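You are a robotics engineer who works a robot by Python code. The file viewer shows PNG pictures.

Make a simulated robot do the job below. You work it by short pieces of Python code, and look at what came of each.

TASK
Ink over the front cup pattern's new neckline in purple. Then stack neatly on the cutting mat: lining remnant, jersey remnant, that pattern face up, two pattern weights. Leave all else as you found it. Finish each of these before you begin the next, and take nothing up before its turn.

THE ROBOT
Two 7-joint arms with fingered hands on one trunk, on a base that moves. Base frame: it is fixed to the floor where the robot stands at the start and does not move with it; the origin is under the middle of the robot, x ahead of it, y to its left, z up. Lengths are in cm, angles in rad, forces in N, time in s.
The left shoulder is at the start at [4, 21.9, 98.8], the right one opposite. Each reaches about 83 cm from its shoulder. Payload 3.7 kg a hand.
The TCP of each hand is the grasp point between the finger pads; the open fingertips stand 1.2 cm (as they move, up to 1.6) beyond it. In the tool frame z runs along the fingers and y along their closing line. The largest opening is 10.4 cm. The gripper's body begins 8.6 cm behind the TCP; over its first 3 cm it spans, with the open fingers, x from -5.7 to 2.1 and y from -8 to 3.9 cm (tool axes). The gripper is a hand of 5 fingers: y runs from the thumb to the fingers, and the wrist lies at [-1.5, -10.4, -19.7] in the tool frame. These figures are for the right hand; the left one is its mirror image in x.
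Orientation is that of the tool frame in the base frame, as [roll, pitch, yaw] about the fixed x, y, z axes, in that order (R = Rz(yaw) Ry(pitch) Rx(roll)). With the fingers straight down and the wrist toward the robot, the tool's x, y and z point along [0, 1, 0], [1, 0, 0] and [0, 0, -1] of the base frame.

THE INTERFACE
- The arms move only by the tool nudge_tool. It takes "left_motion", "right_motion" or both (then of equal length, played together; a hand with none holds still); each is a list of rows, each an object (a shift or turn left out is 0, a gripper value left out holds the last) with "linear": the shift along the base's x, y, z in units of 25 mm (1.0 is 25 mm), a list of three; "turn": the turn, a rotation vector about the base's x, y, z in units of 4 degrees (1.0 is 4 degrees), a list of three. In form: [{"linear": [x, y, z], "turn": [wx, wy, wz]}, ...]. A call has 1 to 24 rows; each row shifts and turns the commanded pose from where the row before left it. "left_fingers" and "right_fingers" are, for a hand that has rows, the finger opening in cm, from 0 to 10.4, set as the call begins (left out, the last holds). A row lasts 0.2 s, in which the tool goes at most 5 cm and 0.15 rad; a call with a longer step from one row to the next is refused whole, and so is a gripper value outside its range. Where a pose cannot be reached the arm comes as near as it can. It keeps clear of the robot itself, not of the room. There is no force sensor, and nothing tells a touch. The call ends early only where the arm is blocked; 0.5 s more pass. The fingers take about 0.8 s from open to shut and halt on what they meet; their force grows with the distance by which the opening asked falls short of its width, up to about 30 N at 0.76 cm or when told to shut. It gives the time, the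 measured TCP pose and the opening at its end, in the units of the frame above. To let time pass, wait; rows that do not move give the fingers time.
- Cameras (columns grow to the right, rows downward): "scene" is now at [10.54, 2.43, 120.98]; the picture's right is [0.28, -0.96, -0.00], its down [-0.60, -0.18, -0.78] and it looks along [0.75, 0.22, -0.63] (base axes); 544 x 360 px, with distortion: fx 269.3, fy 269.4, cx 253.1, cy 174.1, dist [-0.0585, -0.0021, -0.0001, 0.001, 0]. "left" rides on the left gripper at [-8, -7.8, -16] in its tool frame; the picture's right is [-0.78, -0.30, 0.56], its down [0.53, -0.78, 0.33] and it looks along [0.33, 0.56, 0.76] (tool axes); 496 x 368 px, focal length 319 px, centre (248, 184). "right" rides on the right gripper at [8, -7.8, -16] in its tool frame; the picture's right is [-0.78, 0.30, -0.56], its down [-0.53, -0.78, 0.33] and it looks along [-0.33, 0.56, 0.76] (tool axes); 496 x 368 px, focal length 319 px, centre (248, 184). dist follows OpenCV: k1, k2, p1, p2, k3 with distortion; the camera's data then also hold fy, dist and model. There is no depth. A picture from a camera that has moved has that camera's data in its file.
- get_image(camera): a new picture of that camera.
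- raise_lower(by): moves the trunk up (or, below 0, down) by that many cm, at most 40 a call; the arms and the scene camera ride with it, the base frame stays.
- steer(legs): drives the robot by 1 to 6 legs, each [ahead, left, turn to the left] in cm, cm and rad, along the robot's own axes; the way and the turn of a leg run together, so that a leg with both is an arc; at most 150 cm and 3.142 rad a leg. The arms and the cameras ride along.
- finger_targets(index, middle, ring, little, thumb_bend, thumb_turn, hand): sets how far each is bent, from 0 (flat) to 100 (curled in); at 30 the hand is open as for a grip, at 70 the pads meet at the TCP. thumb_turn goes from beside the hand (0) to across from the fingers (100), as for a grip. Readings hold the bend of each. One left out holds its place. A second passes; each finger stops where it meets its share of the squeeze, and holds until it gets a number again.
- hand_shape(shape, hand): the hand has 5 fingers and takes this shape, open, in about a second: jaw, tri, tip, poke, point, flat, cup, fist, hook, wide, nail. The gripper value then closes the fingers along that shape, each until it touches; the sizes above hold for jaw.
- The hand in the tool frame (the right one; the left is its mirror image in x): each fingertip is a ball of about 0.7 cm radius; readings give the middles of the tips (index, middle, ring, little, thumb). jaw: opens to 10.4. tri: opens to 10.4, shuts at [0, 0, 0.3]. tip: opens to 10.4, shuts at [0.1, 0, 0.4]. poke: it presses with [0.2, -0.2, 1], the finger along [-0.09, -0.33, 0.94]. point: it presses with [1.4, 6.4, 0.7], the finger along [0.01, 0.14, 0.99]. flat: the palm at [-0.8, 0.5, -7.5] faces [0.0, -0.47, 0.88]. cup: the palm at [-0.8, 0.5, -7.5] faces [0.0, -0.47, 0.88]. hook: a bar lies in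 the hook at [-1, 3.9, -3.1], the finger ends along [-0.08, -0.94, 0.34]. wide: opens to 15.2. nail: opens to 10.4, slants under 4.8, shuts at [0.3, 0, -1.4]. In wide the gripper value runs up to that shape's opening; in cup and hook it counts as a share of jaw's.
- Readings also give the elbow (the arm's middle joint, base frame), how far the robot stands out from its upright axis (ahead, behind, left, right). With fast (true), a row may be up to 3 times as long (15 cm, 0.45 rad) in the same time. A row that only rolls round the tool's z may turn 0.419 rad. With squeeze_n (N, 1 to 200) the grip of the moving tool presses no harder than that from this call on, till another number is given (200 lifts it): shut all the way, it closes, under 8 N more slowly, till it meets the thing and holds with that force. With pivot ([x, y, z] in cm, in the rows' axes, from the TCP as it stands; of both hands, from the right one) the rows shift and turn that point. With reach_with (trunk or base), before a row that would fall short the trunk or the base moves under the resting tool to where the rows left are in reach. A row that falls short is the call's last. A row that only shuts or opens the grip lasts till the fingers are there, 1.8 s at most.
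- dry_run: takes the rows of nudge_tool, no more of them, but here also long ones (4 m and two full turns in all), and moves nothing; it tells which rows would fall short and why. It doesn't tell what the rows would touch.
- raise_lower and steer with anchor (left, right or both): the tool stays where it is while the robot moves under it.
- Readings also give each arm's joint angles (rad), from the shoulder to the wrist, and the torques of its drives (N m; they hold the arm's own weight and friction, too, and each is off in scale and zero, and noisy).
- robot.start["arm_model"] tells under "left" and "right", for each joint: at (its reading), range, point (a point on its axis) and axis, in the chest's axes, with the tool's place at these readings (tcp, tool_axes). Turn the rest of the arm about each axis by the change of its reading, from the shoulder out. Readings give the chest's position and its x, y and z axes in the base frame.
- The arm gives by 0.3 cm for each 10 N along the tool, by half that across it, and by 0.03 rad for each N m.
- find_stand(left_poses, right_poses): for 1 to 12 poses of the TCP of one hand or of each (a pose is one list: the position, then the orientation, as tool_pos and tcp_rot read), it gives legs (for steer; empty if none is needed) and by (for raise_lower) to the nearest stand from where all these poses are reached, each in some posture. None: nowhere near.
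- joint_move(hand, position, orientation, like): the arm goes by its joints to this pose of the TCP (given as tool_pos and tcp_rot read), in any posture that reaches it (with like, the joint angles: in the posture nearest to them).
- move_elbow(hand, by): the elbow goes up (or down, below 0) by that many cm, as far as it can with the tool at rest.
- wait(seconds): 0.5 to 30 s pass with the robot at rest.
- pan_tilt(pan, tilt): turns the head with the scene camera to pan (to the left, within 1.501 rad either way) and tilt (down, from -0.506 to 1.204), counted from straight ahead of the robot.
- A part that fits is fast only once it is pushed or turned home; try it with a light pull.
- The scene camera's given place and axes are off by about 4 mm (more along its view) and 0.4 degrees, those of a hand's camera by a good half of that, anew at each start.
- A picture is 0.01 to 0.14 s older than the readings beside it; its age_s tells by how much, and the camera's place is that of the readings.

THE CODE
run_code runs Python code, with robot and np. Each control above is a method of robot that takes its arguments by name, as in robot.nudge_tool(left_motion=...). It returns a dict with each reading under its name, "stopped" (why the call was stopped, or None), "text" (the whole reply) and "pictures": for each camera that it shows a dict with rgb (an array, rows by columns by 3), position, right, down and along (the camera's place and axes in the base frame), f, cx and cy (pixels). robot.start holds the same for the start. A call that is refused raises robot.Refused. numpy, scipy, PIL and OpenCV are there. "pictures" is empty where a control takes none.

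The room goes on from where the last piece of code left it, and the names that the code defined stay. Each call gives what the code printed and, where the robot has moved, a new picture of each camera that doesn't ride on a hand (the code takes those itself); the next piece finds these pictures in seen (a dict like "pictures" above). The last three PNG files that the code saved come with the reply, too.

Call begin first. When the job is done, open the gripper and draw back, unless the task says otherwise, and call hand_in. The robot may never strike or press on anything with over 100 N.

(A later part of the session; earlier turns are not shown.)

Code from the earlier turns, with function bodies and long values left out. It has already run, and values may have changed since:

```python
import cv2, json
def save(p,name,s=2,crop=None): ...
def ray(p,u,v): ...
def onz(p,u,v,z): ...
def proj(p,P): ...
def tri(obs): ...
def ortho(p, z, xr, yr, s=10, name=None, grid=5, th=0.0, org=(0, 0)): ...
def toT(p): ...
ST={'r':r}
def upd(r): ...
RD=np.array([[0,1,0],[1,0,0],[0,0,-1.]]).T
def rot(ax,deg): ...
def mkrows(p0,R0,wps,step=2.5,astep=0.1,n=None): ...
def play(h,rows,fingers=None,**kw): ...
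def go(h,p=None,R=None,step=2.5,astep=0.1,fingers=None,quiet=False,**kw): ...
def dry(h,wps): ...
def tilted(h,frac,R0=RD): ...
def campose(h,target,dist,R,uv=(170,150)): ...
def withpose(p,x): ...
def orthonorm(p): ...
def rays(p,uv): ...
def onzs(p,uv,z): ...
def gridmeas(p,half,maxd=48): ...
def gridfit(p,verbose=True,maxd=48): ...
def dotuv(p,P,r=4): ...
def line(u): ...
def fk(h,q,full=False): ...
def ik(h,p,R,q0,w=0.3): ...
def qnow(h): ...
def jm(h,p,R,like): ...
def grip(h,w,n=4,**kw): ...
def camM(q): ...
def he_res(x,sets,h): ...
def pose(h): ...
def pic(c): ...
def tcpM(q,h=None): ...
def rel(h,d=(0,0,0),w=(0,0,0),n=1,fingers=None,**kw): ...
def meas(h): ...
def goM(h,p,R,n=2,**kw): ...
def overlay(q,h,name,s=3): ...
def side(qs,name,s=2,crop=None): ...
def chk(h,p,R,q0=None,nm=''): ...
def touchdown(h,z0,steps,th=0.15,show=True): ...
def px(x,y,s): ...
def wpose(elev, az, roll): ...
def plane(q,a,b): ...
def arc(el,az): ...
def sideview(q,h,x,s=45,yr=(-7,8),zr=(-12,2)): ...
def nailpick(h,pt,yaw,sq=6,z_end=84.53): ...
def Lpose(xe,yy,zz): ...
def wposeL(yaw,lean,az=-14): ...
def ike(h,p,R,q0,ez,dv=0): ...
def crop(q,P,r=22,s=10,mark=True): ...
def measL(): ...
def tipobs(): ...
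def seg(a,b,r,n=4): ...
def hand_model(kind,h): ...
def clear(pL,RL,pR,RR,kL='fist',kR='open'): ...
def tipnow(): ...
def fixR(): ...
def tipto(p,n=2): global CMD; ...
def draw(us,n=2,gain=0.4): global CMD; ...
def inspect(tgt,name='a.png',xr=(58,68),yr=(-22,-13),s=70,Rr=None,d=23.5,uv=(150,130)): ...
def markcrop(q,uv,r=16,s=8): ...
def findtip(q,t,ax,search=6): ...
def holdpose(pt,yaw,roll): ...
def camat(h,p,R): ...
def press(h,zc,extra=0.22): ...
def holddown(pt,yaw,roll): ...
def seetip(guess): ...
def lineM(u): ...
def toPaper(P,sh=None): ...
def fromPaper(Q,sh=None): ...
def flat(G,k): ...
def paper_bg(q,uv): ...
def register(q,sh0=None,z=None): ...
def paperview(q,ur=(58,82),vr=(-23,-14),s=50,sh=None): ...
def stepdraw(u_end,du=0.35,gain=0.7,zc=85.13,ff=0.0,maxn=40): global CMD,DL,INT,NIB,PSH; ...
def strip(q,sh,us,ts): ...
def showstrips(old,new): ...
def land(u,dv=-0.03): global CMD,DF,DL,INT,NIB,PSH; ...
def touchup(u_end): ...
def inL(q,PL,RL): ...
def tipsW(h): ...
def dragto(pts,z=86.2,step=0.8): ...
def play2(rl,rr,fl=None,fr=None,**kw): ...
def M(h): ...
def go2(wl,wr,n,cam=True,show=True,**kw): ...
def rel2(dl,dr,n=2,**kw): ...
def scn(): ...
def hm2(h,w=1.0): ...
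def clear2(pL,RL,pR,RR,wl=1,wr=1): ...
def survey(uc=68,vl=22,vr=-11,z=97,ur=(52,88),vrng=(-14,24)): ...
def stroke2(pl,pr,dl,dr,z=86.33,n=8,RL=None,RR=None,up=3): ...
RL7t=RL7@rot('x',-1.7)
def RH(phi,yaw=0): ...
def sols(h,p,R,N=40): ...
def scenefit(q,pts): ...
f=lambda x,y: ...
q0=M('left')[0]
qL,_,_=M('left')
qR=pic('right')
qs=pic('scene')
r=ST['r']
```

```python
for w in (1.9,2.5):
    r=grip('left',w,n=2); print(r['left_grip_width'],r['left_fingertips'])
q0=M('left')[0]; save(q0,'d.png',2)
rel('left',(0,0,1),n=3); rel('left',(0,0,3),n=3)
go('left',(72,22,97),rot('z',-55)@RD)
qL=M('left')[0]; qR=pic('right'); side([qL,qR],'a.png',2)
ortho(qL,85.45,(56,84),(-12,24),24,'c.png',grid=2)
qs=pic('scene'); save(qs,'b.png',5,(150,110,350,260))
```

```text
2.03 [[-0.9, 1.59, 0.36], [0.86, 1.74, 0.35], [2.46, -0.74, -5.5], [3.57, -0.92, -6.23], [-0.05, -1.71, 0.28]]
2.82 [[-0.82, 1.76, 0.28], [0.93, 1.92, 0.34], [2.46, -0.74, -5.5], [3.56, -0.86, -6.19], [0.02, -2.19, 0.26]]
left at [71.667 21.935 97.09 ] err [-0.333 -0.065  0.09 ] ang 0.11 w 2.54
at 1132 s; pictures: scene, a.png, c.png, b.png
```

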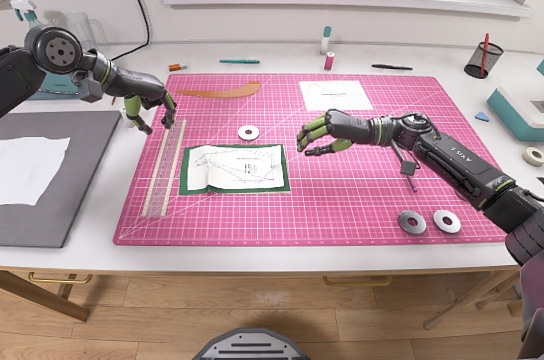

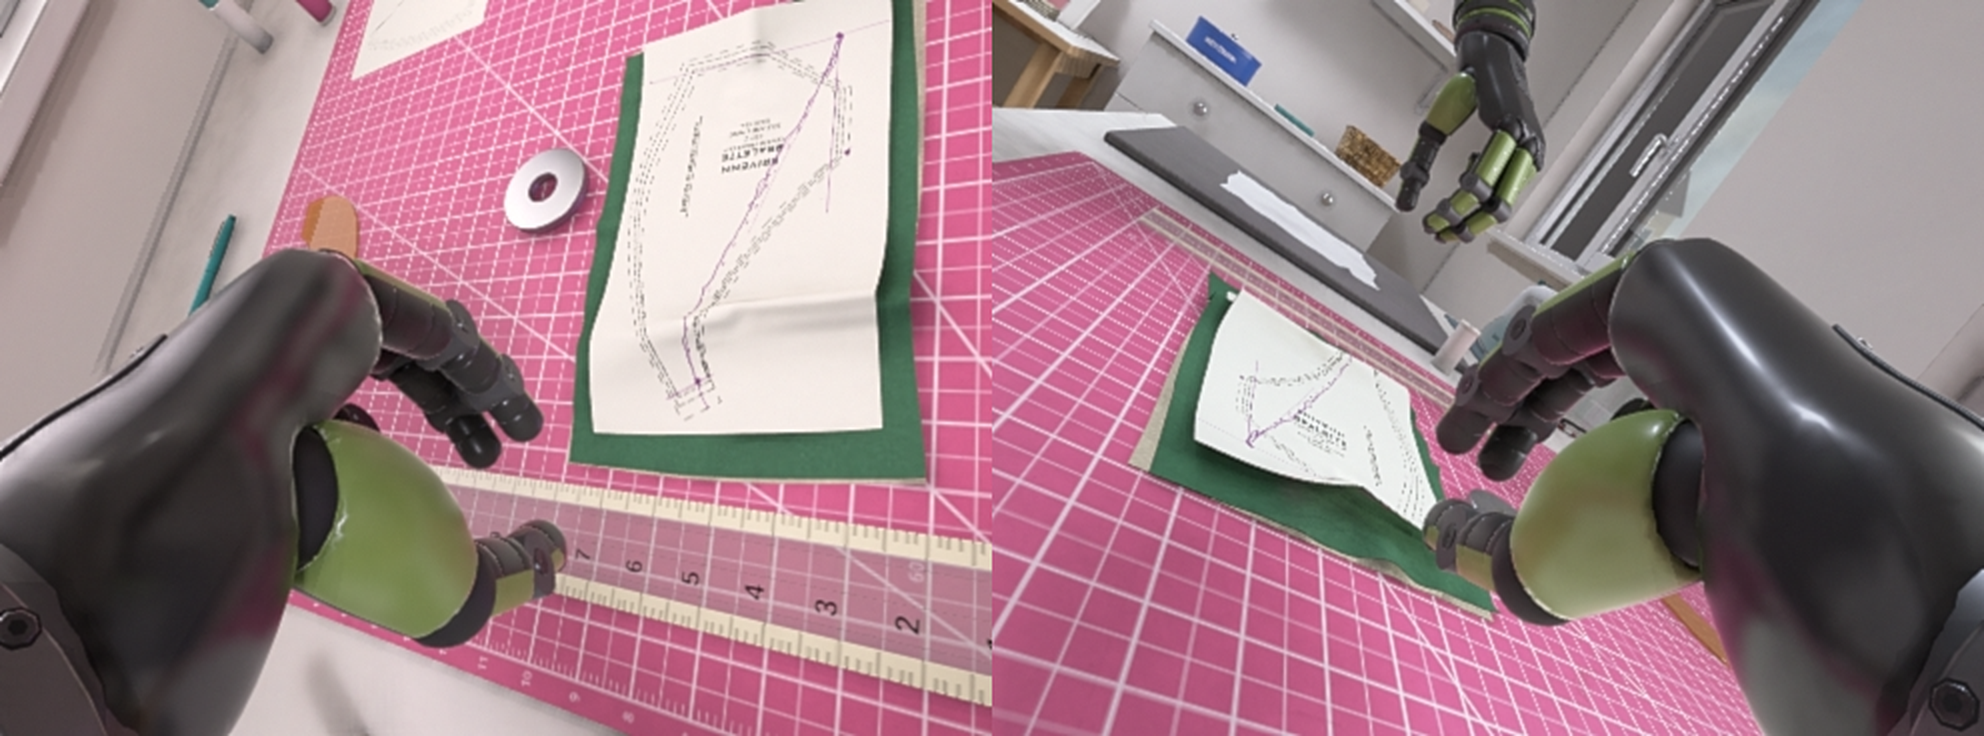

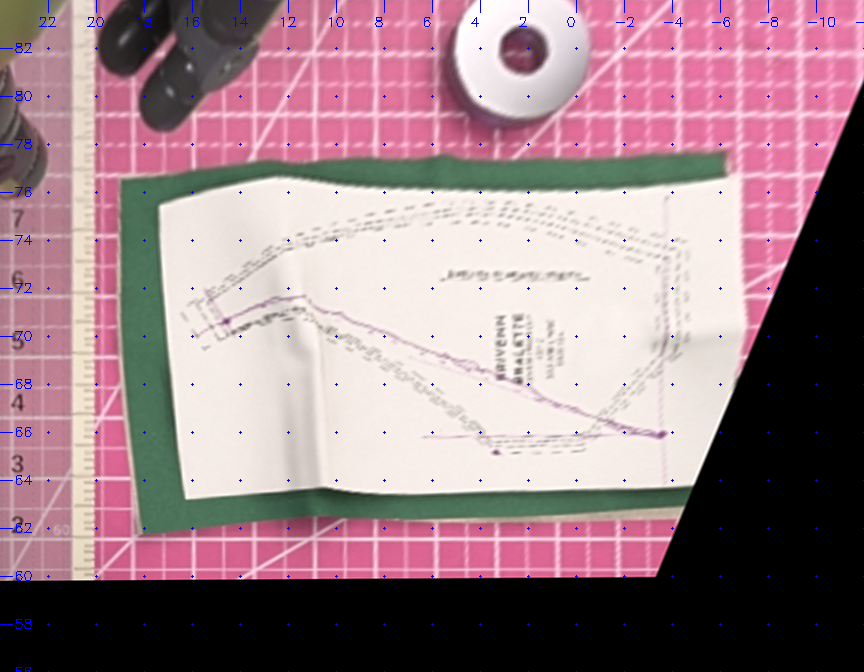

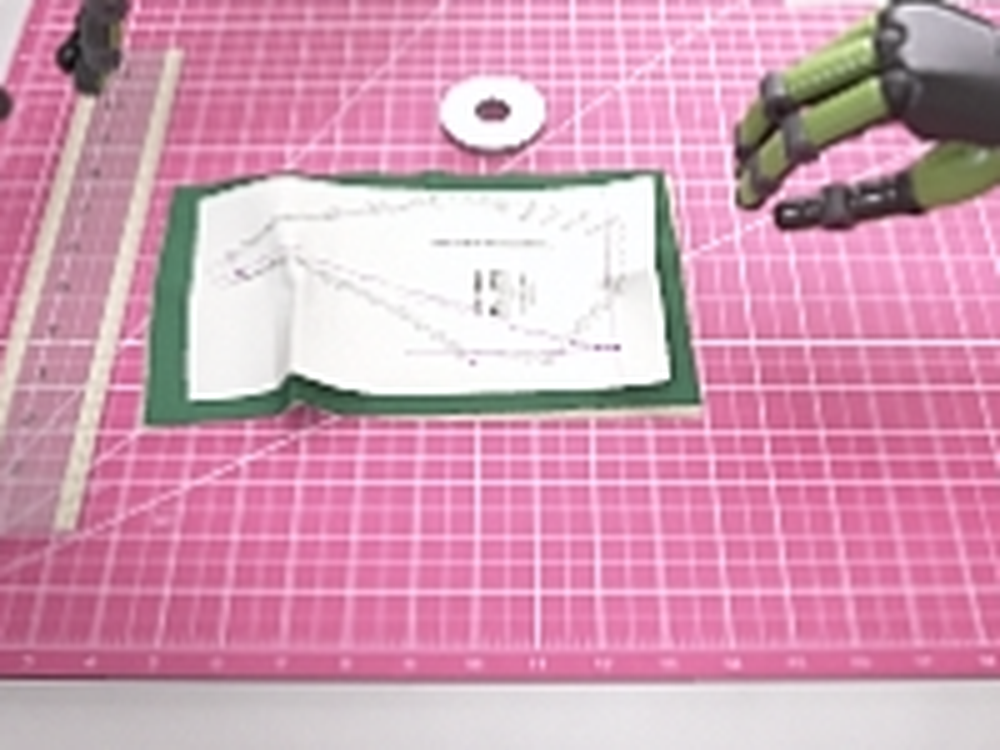

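```python
p0,R0=pose('right')
r=play('right',mkrows(p0,R0,[((69.5,-12,102),RH(30,75)),((68,-14,107),RH(20,40)),((68,-18,105),RH(25,10))],step=2,astep=0.07)); print(pose('right')[0],r['right_joint angles'])
p0,R0=pose('right')
r=play('right',mkrows(p0,R0,[((68,-18,102),RH(55,10)),((68,-16,98),RH(90,30)),((72,-11,97),RH(90,55))],step=2,astep=0.07)); print(pose('right')[0],r['right_joint angles'])
qL,qR=survey(uc=69,ur=(56,84))
```

```text
[ 68.03  -18.055 104.9  ] [0.044, 0.716, -0.215, 2.395, -0.335, -0.606, 0.967]
[ 71.743 -10.856  97.12 ] [1.056, 0.607, -0.721, 1.669, 1.257, -1.466, -0.168]
L [72.079 22.156 96.966] e [ 0.079  0.156 -0.034] R [ 72.016 -11.03   97.021] e [ 0.016 -0.03   0.021]
at 1146 s; pictures: scene, a.png, c.png, b.png
```

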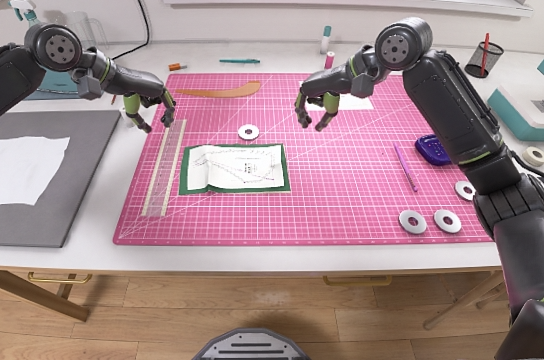

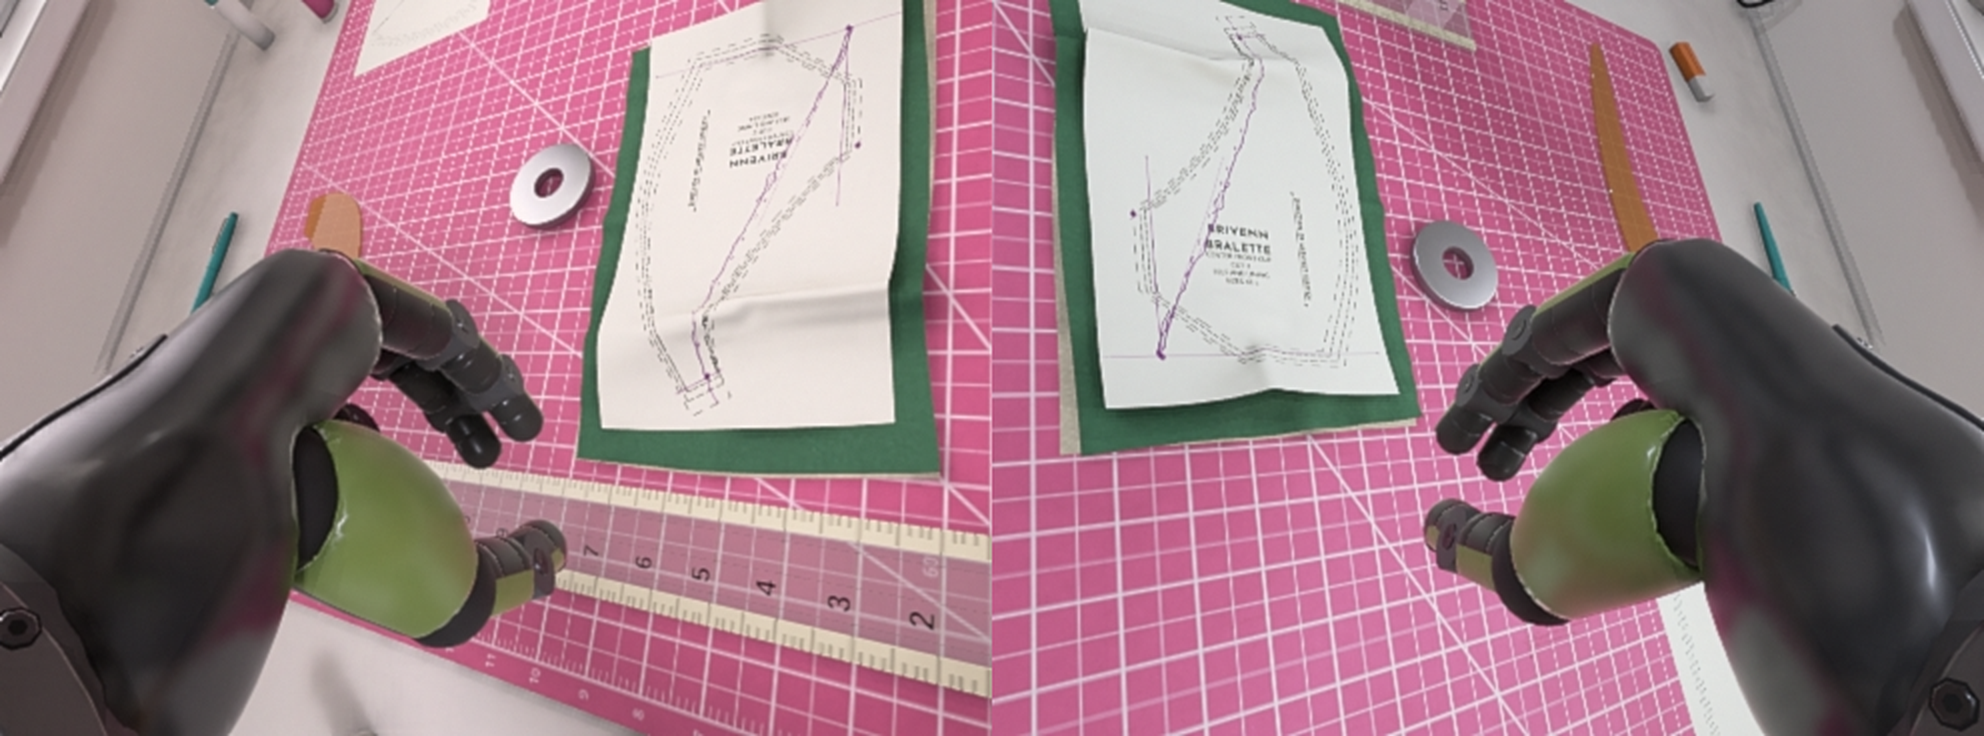

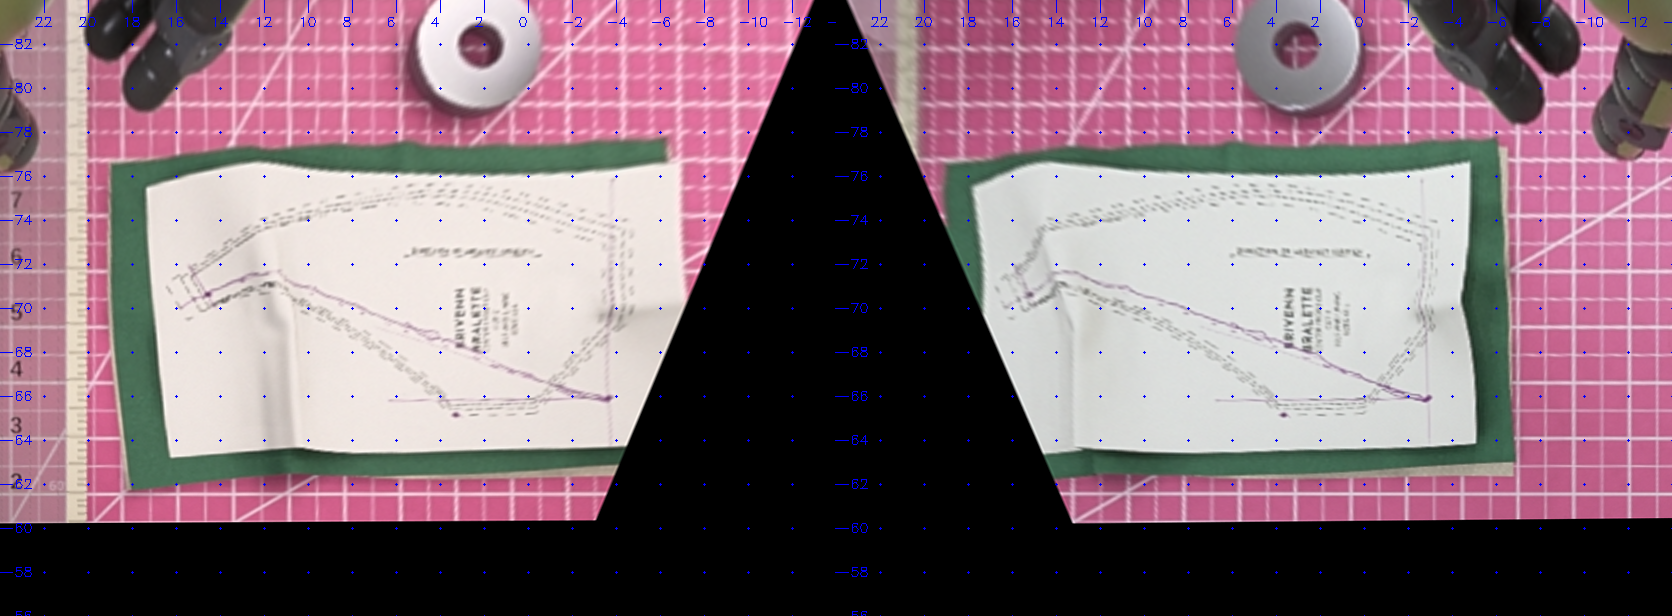

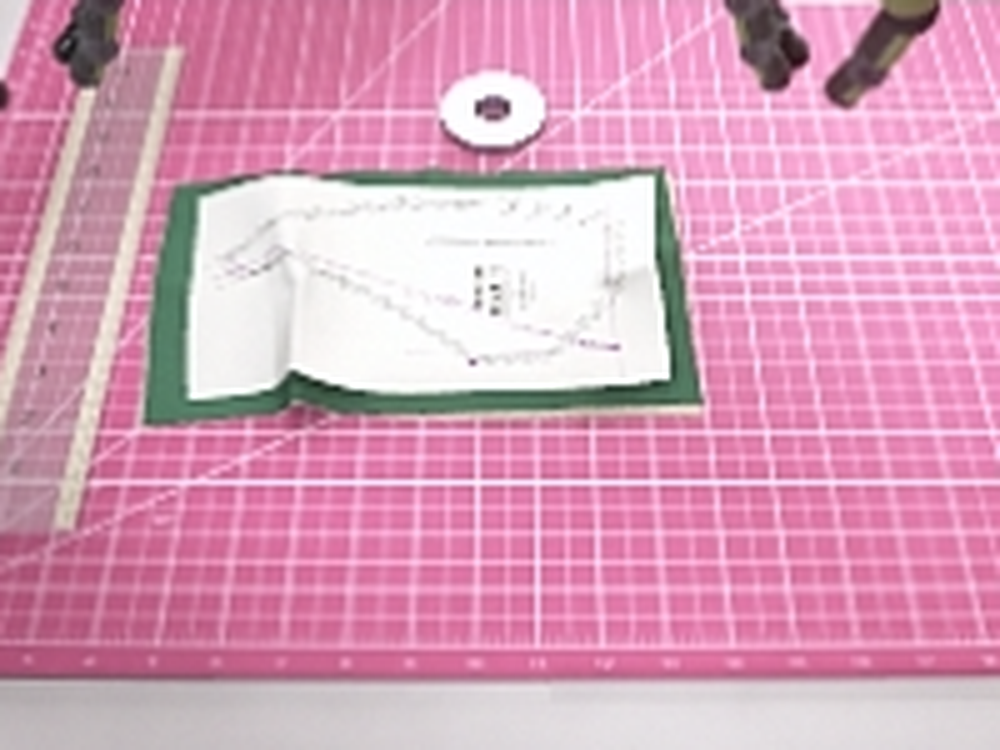

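```python
rel2((0,0,0),(0,0,0),n=3,fl=0.6,fr=0.6,squeeze_n=200)
stroke2((65.2,14.9),(65.3,1.0),(0,0.95),(0,-0.1),z=86.42,n=6)
stroke2((73.8,15.8),(74.0,1.0),(0,0.25),(0,-0.15),z=86.42,n=3)
print(ST['r']['left_grip_width'],ST['r']['right_grip_width'])
qL,qR=survey(uc=69,ur=(56,84))
```

```text
L [65.163 14.98  86.553] e [-0.037  0.08   0.133] R [65.307  1.051 86.546] e [0.007 0.051 0.126]
end [65.224 15.771 86.527] [65.345  0.911 86.553]
L [73.836 15.781 86.56 ] e [ 0.036 -0.019  0.14 ] R [74.03   0.991 86.546] e [ 0.03  -0.009  0.126]
end [73.841 15.968 86.604] [74.014  0.858 86.535]
0.73 0.57
L [72.022 21.887 96.998] e [ 0.022 -0.113 -0.002] R [ 71.918 -11.001  97.25 ] e [-0.082 -0.001  0.25 ]
at 1166 s; pictures: scene, a.png, c.png, b.png
```

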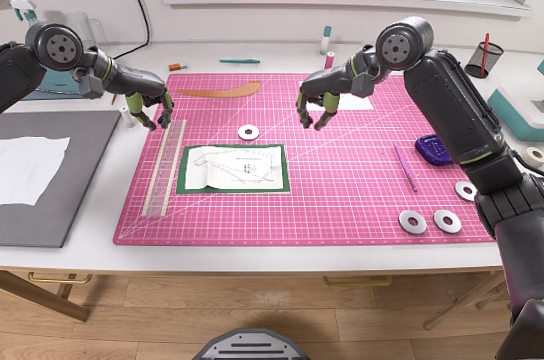

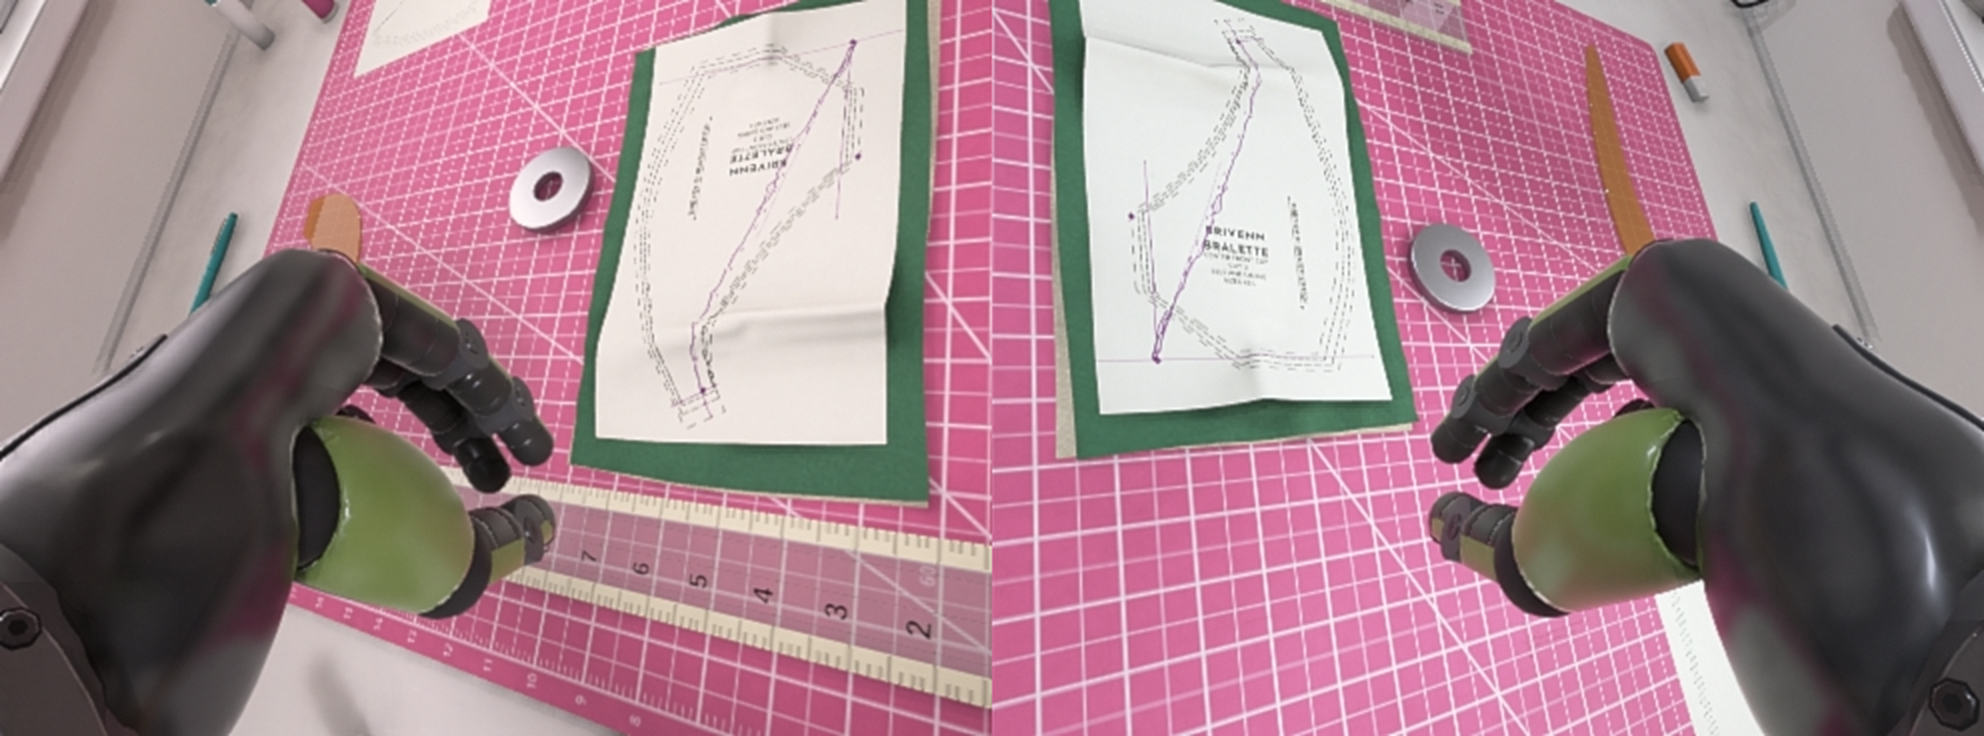

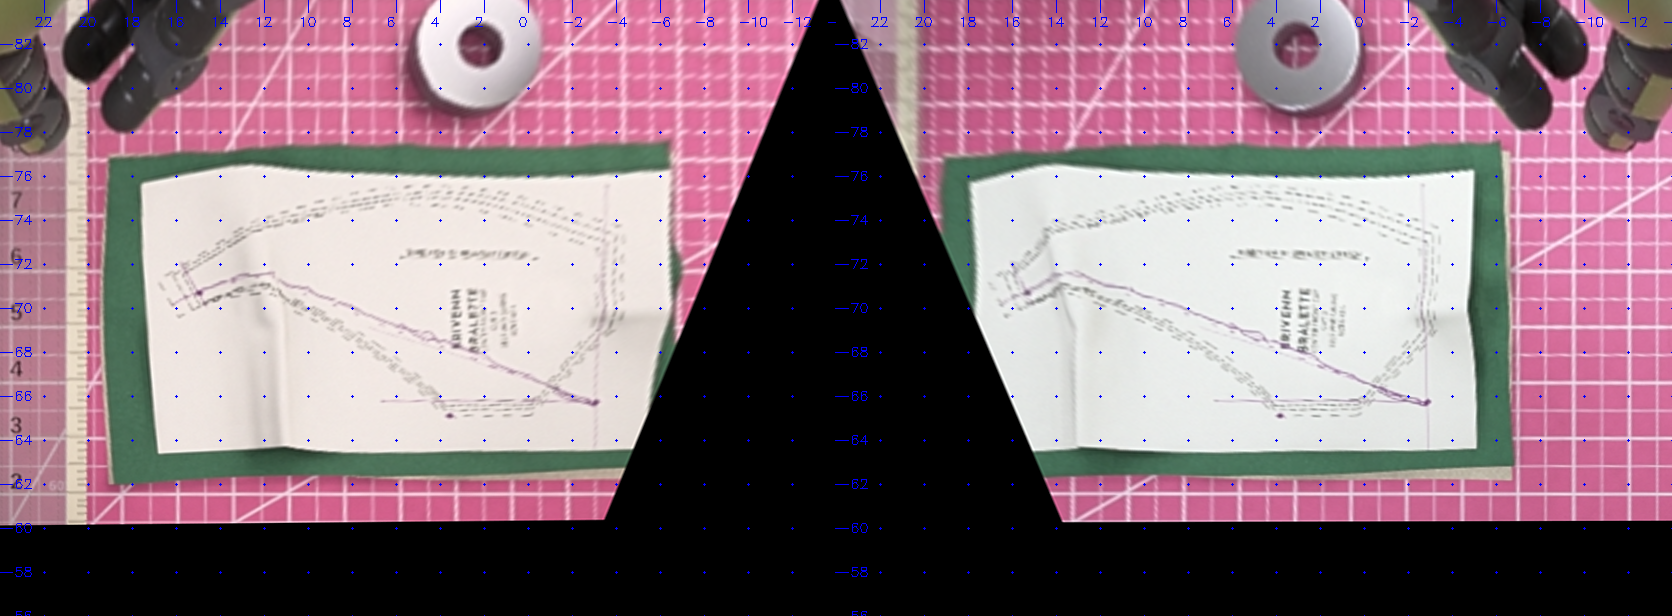

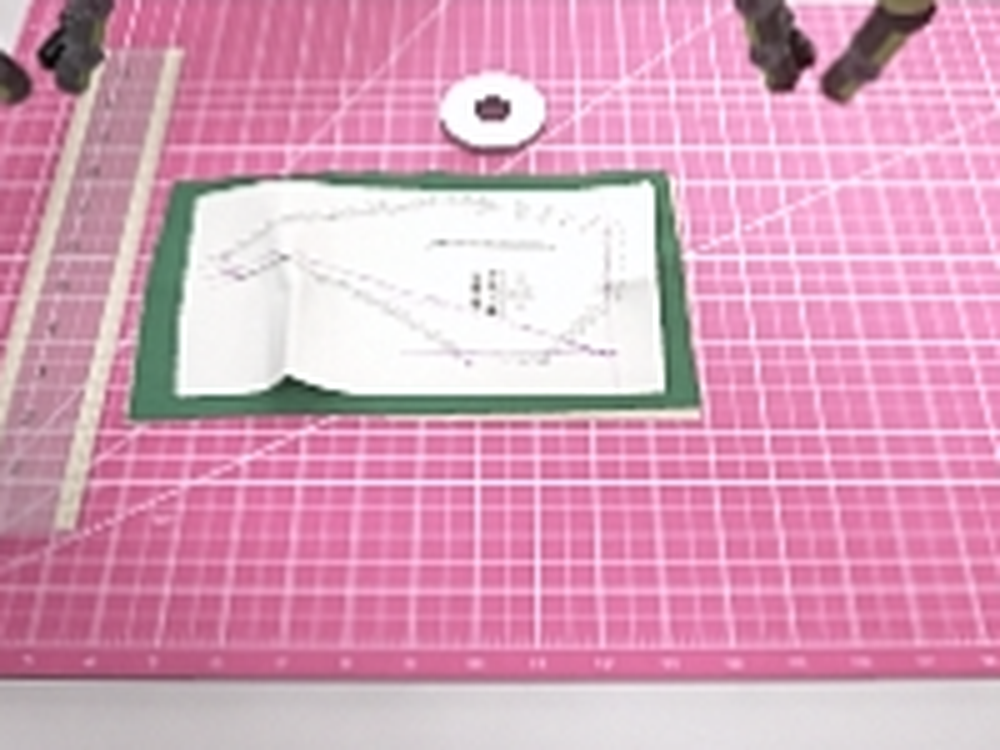

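```python
RL9=rot('z',-80)@RD; RR9=rot('z',70)@RD
pts=[((64.6,13.2),(68.8,-3.6)),((67.0,13.3),(70.6,-3.6)),((69.4,13.6),(69.7,-4.3)),((71.9,13.9),(65.2,-3.8)),((74.6,14.2),(74.2,-3.8))]
go2([((*pts[0][0],89.5),RL9)],[((*pts[0][1],89.5),RR9)],7,show=False)
for pl,pr in pts:
    go2([((*pl,88.2),RL9)],[((*pr,88.2),RR9)],3,show=False)
    go2([((*pl,86.38),RL9)],[((*pr,86.38),RR9)],5)
    upd(robot.wait(seconds=1.0))
    rel2((0,0,1.7),(0,0,1.7),n=4)
    print(ST['r']['left_grip_width'],ST['r']['right_grip_width'])
rel2((0,0,2),(0,0,2),n=2)
qL,qR=survey(uc=69,ur=(56,84))
```

```text
L [64.547 13.17  86.525] e [-0.053 -0.03   0.145] R [68.804 -3.606 86.551] e [ 0.004 -0.006  0.171]
0.59 0.58
L [66.999 13.315 86.578] e [-0.001  0.015  0.198] R [70.57  -3.668 86.556] e [-0.03  -0.068  0.176]
0.6 0.57
L [69.443 13.644 86.567] e [0.043 0.044 0.187] R [69.714 -4.323 86.568] e [ 0.014 -0.023  0.188]
0.78 0.54
L [71.785 13.809 86.548] e [-0.115 -0.091  0.168] R [65.223 -3.803 86.536] e [ 0.023 -0.003  0.156]
0.7 0.61
L [74.653 14.288 86.559] e [0.053 0.088 0.179] R [74.146 -3.851 86.554] e [-0.054 -0.051  0.174]
0.65 0.39
L [71.966 21.983 97.066] e [-0.034 -0.017  0.066] R [ 71.916 -10.946  96.963] e [-0.084  0.054 -0.037]
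at 1196 s; pictures: scene, a.png, c.png, b.png
```

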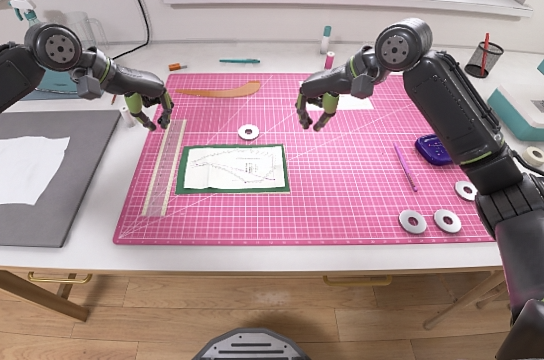

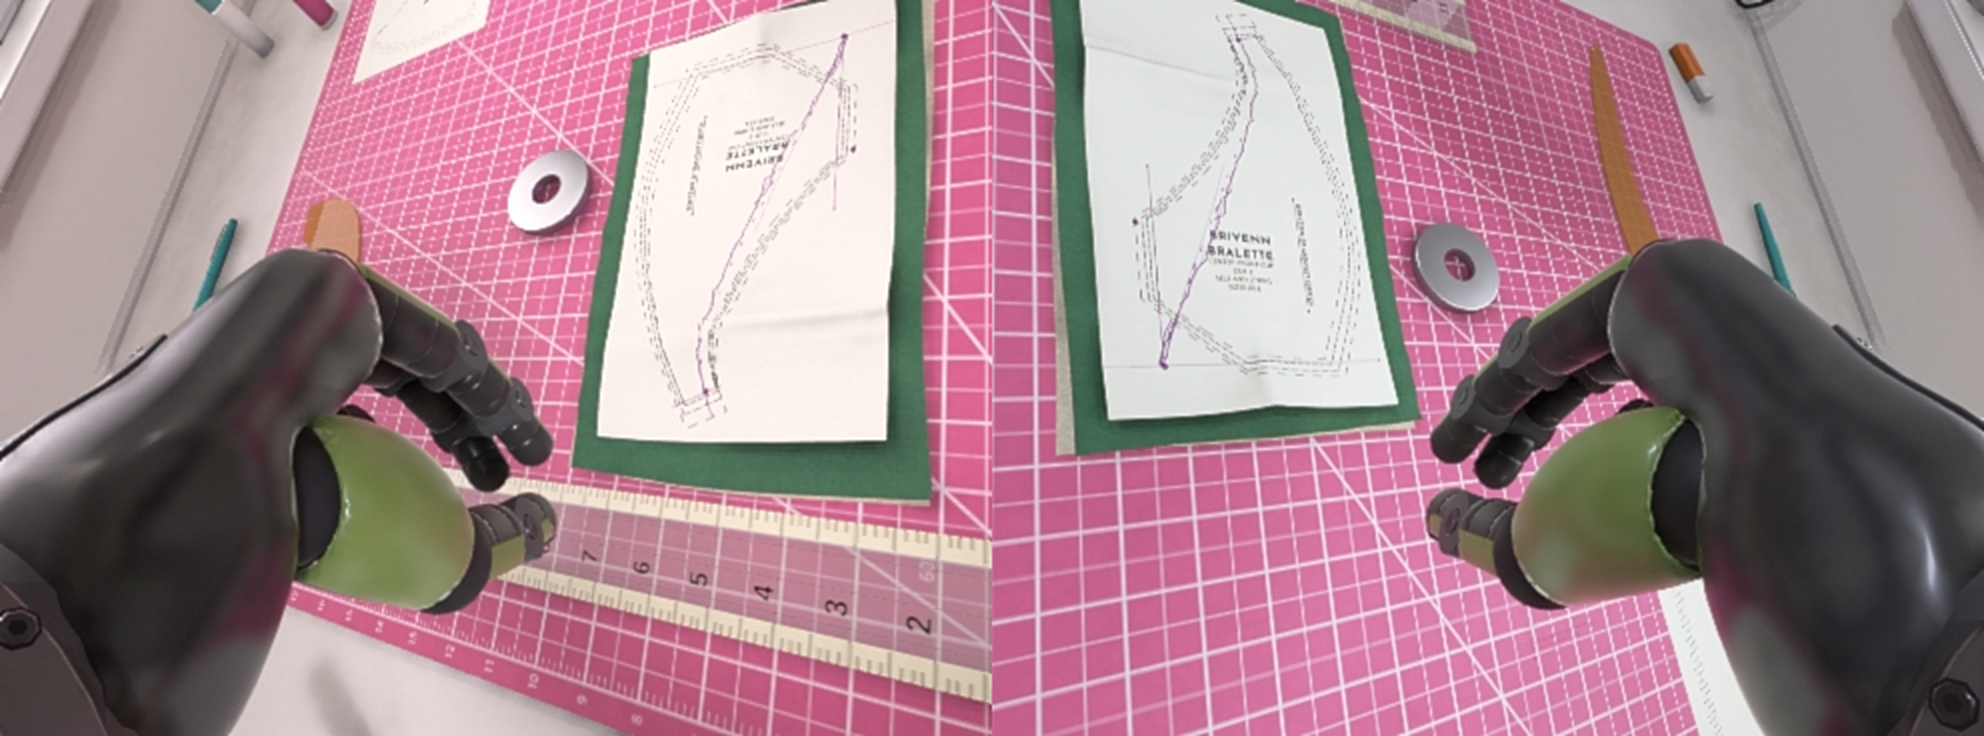

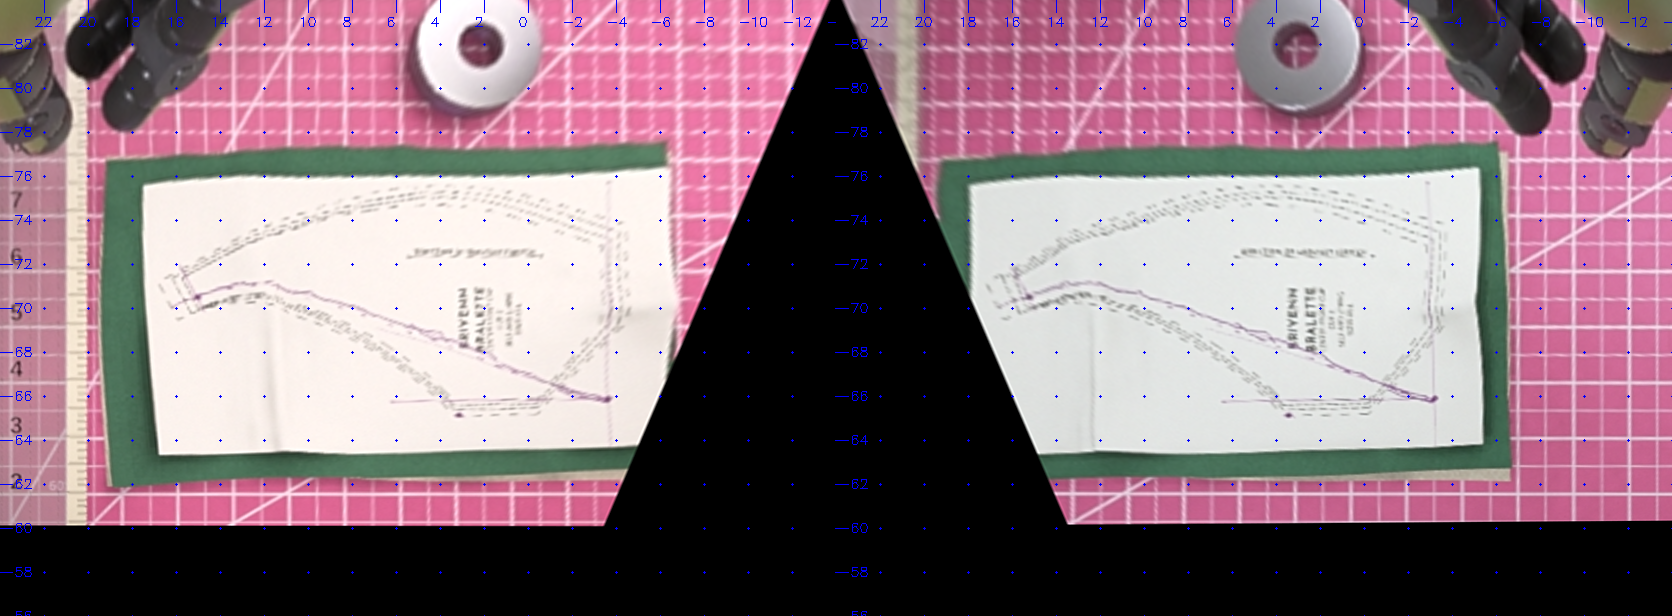

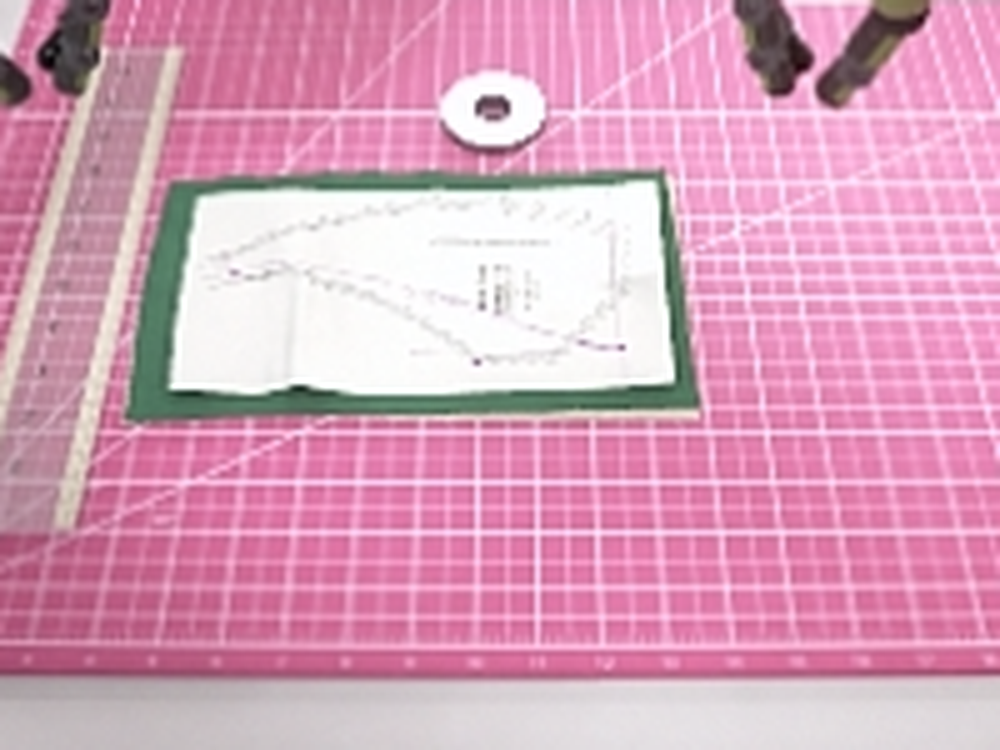

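```python
go('left',(64.7,12.8,89),RL9,quiet=True)
for pl in ((64.6,12.75),(67.6,12.95)):
    goM('left',(*pl,87.6),RL9,step=1.0); goM('left',(*pl,86.38),RL9,step=0.35)
    upd(robot.wait(seconds=0.7)); rel('left',(0,0,1.3),n=4)
rel('left',(0,0,2),n=2)
go('left',(72,24,97),rot('z',-60)@RD)
RW=rot('z',20)@RD@rot('x',-0.7)
go('right',(57,-31,97),RW,fingers=7.2)
go('right',(54.9,-31.9,90),RW)
qR,PR,_=M('right'); print(ST['r']['right_fingertips'],ST['r']['right_joint angles'])
save(qR,'a.png',2); ortho(qR,86.07,(49,61),(-44,-26),50,'c.png',grid=1);
```

```text
M [64.69  12.801 87.599] err [ 0.09   0.051 -0.001] rot [-0.119  0.141  0.026]
M [64.589 12.731 86.558] err [-0.011 -0.019  0.178] rot [-0.161 -0.362  0.042]
M [67.567 12.79  87.636] err [-0.033 -0.16   0.036] rot [-0.131 -0.203  0.012]
M [67.621 13.049 86.552] err [0.021 0.099 0.172] rot [-0.067  0.3    0.032]
left at [72.02  24.272 97.09 ] err [0.02  0.272 0.09 ] ang 0.25 w 0.64
right at [ 56.687 -30.814  96.99 ] err [-0.313  0.186 -0.01 ] ang 0.45 w 6.9
right at [ 55.121 -32.006  89.91 ] err [ 0.221 -0.106 -0.09 ] ang 0.36 w 6.9
[[0.89, 4.36, 0.42], [-0.85, 4.35, 0.28], [-2.46, -0.71, -5.51], [-3.72, -0.82, -6.2], [-0.01, -4.37, 0.28]] [0.36, 1.808, -0.691, 2.292, 1.223, -0.564, 0.464]
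at 1212 s; pictures: scene, a.png, c.png
```

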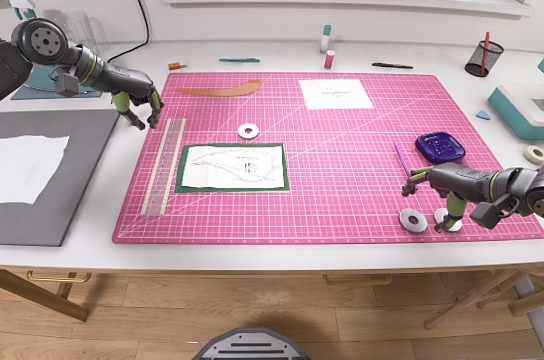

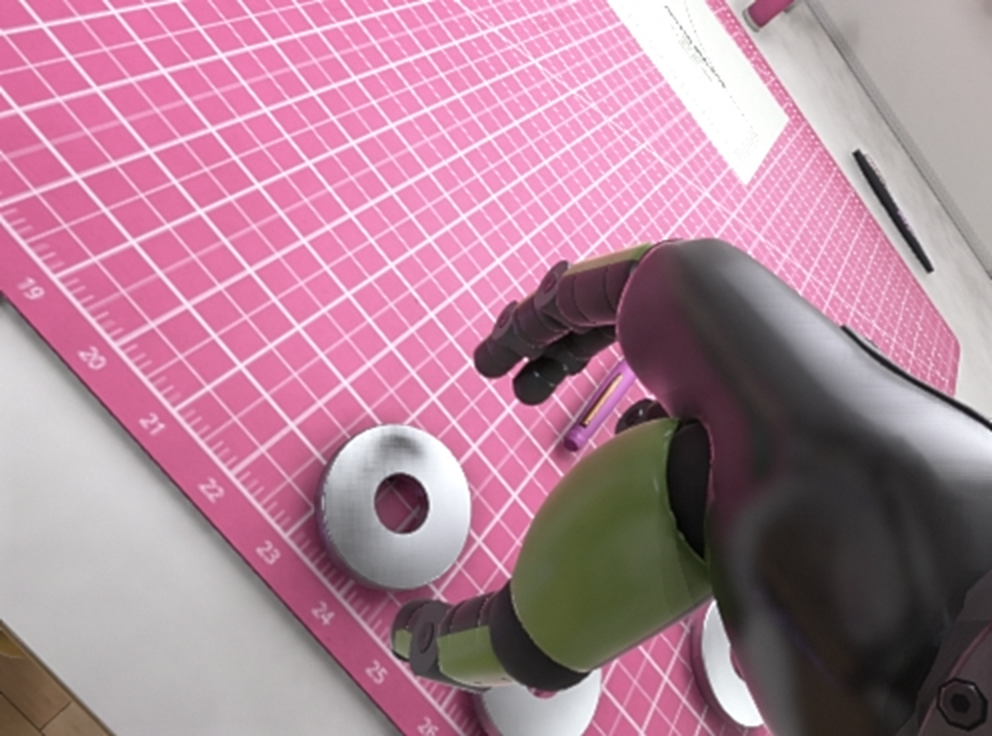

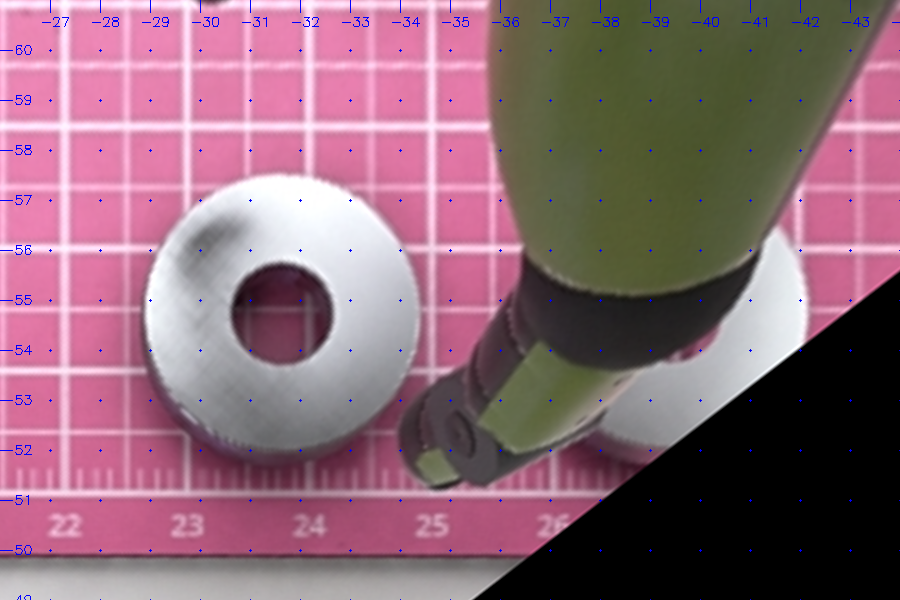

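```python
def pickw(c,R):
    goM('right',(*c,87.3),R,step=0.8)
    q0=goM('right',(*c,86.5),R,step=0.3)
    r=grip('right',0,n=6,squeeze_n=14); print(r['right_grip_width'],r['right_fingertips'])
    q1,P,_=M('right'); print('grip at',P)
    rel('right',(0,0,0.8),n=3); rel('right',(0,0,1.4),n=3)
    r=ST['r']; print(r['right_grip_width'],r['right_fingertips'])
    q2=M('right')[0]; side([q1,q2],'a.png',2); return P,q1,q2
Pg,q1,q2=pickw((54.73,-31.63),RW)
```

```text
M [ 54.652 -31.649  87.282] err [-0.078 -0.019 -0.018] rot [ 0.273 -0.039 -0.355]
M [ 54.69  -31.566  86.408] err [-0.04   0.064 -0.092] rot [0.315 0.006 0.13 ]
4.58 [[0.87, 2.93, 0.37], [-0.9, 2.97, 0.47], [-2.52, -0.55, -6.49], [-3.63, -0.56, -7.02], [0.01, -3.16, 0.3]]
grip at [ 54.69  -31.583  86.504]
1.79 [[0.86, 1.63, 0.41], [-0.95, 1.59, 0.38], [-2.45, -0.69, -5.52], [-3.57, -0.79, -6.12], [-0.09, -1.65, 0.32]]
at 1219 s; pictures: scene, a.png
```

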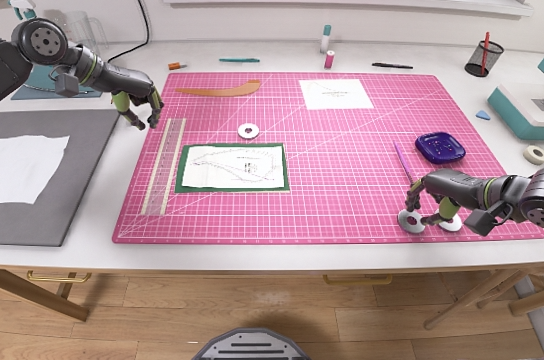

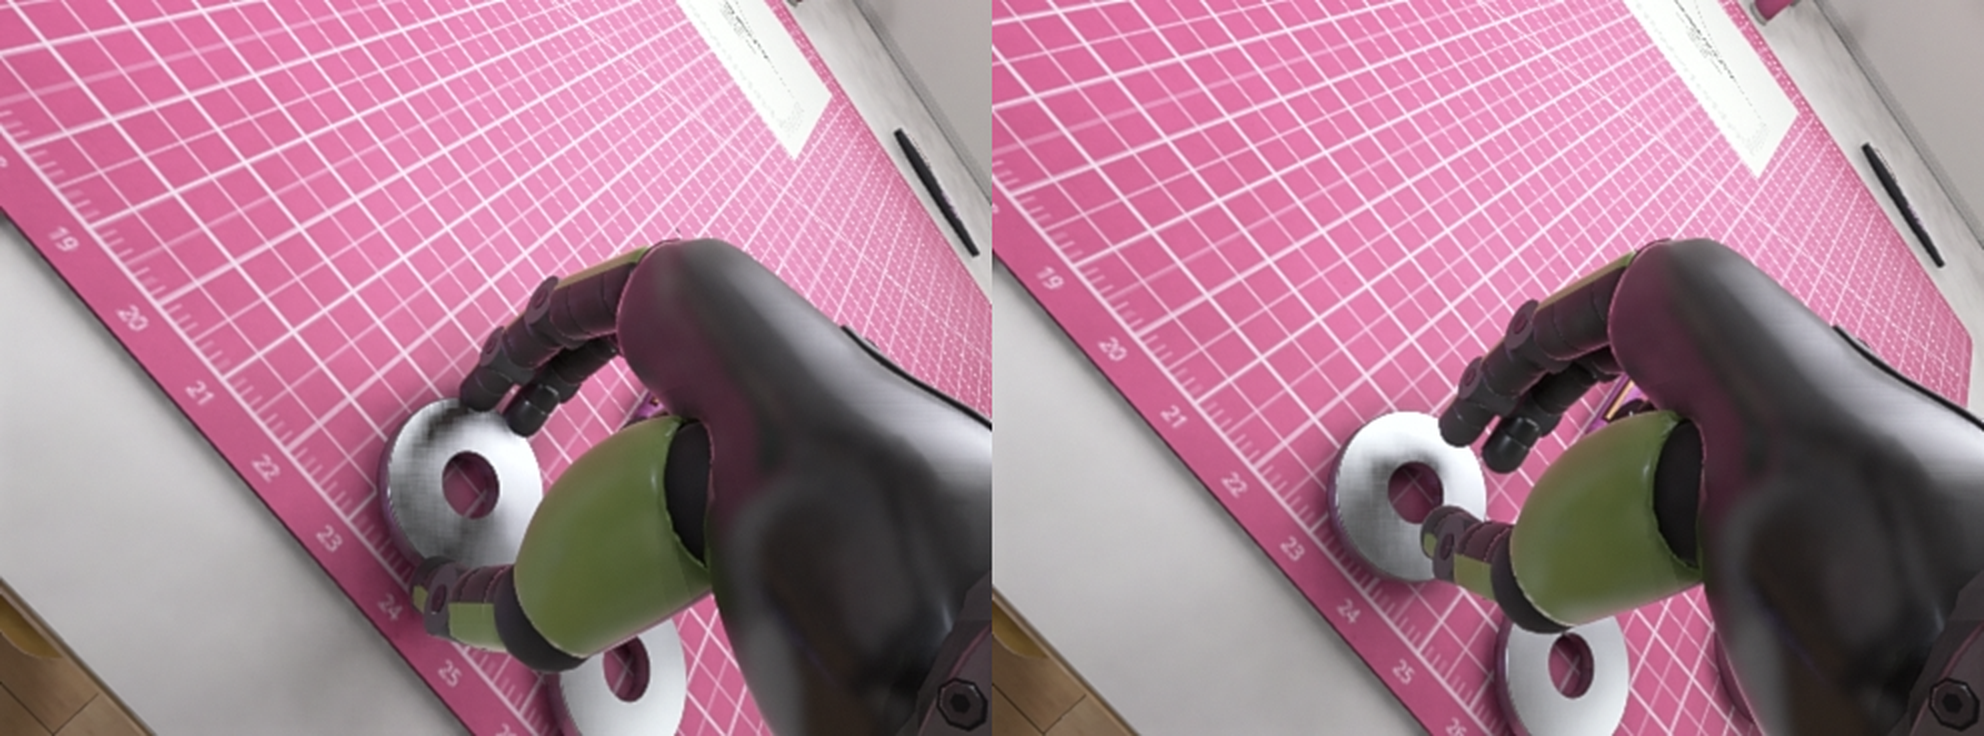

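```python
grip('right',7.0,n=4,squeeze_n=200)
qR,PR,_=M('right'); ortho(qR,86.07,(49,61),(-44,-26),50,'c.png',grid=1)
def holec(q,c0,z=86.07):
    s=50; im=ortho(q,z,(c0[0]-3.5,c0[0]+3.5),(c0[1]-3.5,c0[1]+3.5),s,grid=0).astype(float)
    m=((im[...,0]-im[...,1])>18)|(im.sum(2)<200)
    n,lab,st,cen=cv2.connectedComponentsWithStats(m.astype(np.uint8))
    k=lab[int(3.5*s),int(3.5*s)]
    return np.array([c0[0]+3.5-cen[k][1]/s,c0[1]+3.5-cen[k][0]/s]),np.sqrt(st[k,4]/np.pi)*2/s
c,dia=holec(qR,(54.73,-31.63)); print(c,dia)
goM('right',(*c,87.2),RW,step=0.8)
q0=goM('right',(*c,86.33),RW,step=0.3)
for w in (6.2,5.8,5.45,5.1):
    r=grip('right',w,n=2); q,P,_=M('right'); print(w,r['right_grip_width'],P,[r['right_fingertips'][i] for i in (0,1,4)])
save(q,'a.png',4,(150,150,330,330))
```

```text
[ 54.572 -31.24 ] 1.9768224024178707
M [ 54.592 -31.157  87.145] err [ 0.019  0.084 -0.055] rot [-0.185  0.063  0.12 ]
M [ 54.575 -31.383  86.42 ] err [ 0.003 -0.143  0.09 ] rot [-0.19   0.004  0.161]
6.2 6.59 [ 54.534 -31.417  86.435] [[0.87, 3.88, 0.44], [-0.88, 3.82, 0.4], [-0.05, -4.05, 0.35]]
5.8 6.07 [ 54.588 -31.37   86.432] [[0.88, 3.76, 0.37], [-0.9, 3.72, 0.42], [-0.05, -4.05, 0.35]]
5.45 4.88 [ 54.617 -31.39   86.448] [[0.9, 3.19, 0.43], [-0.84, 3.08, 0.4], [-0.03, -3.23, 0.33]]
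5.1 5.04 [ 54.56  -31.405  86.43 ] [[0.97, 3.28, 0.36], [-0.91, 3.18, 0.27], [-0.03, -3.23, 0.33]]
at 1227 s; pictures: scene, c.png, a.png
```

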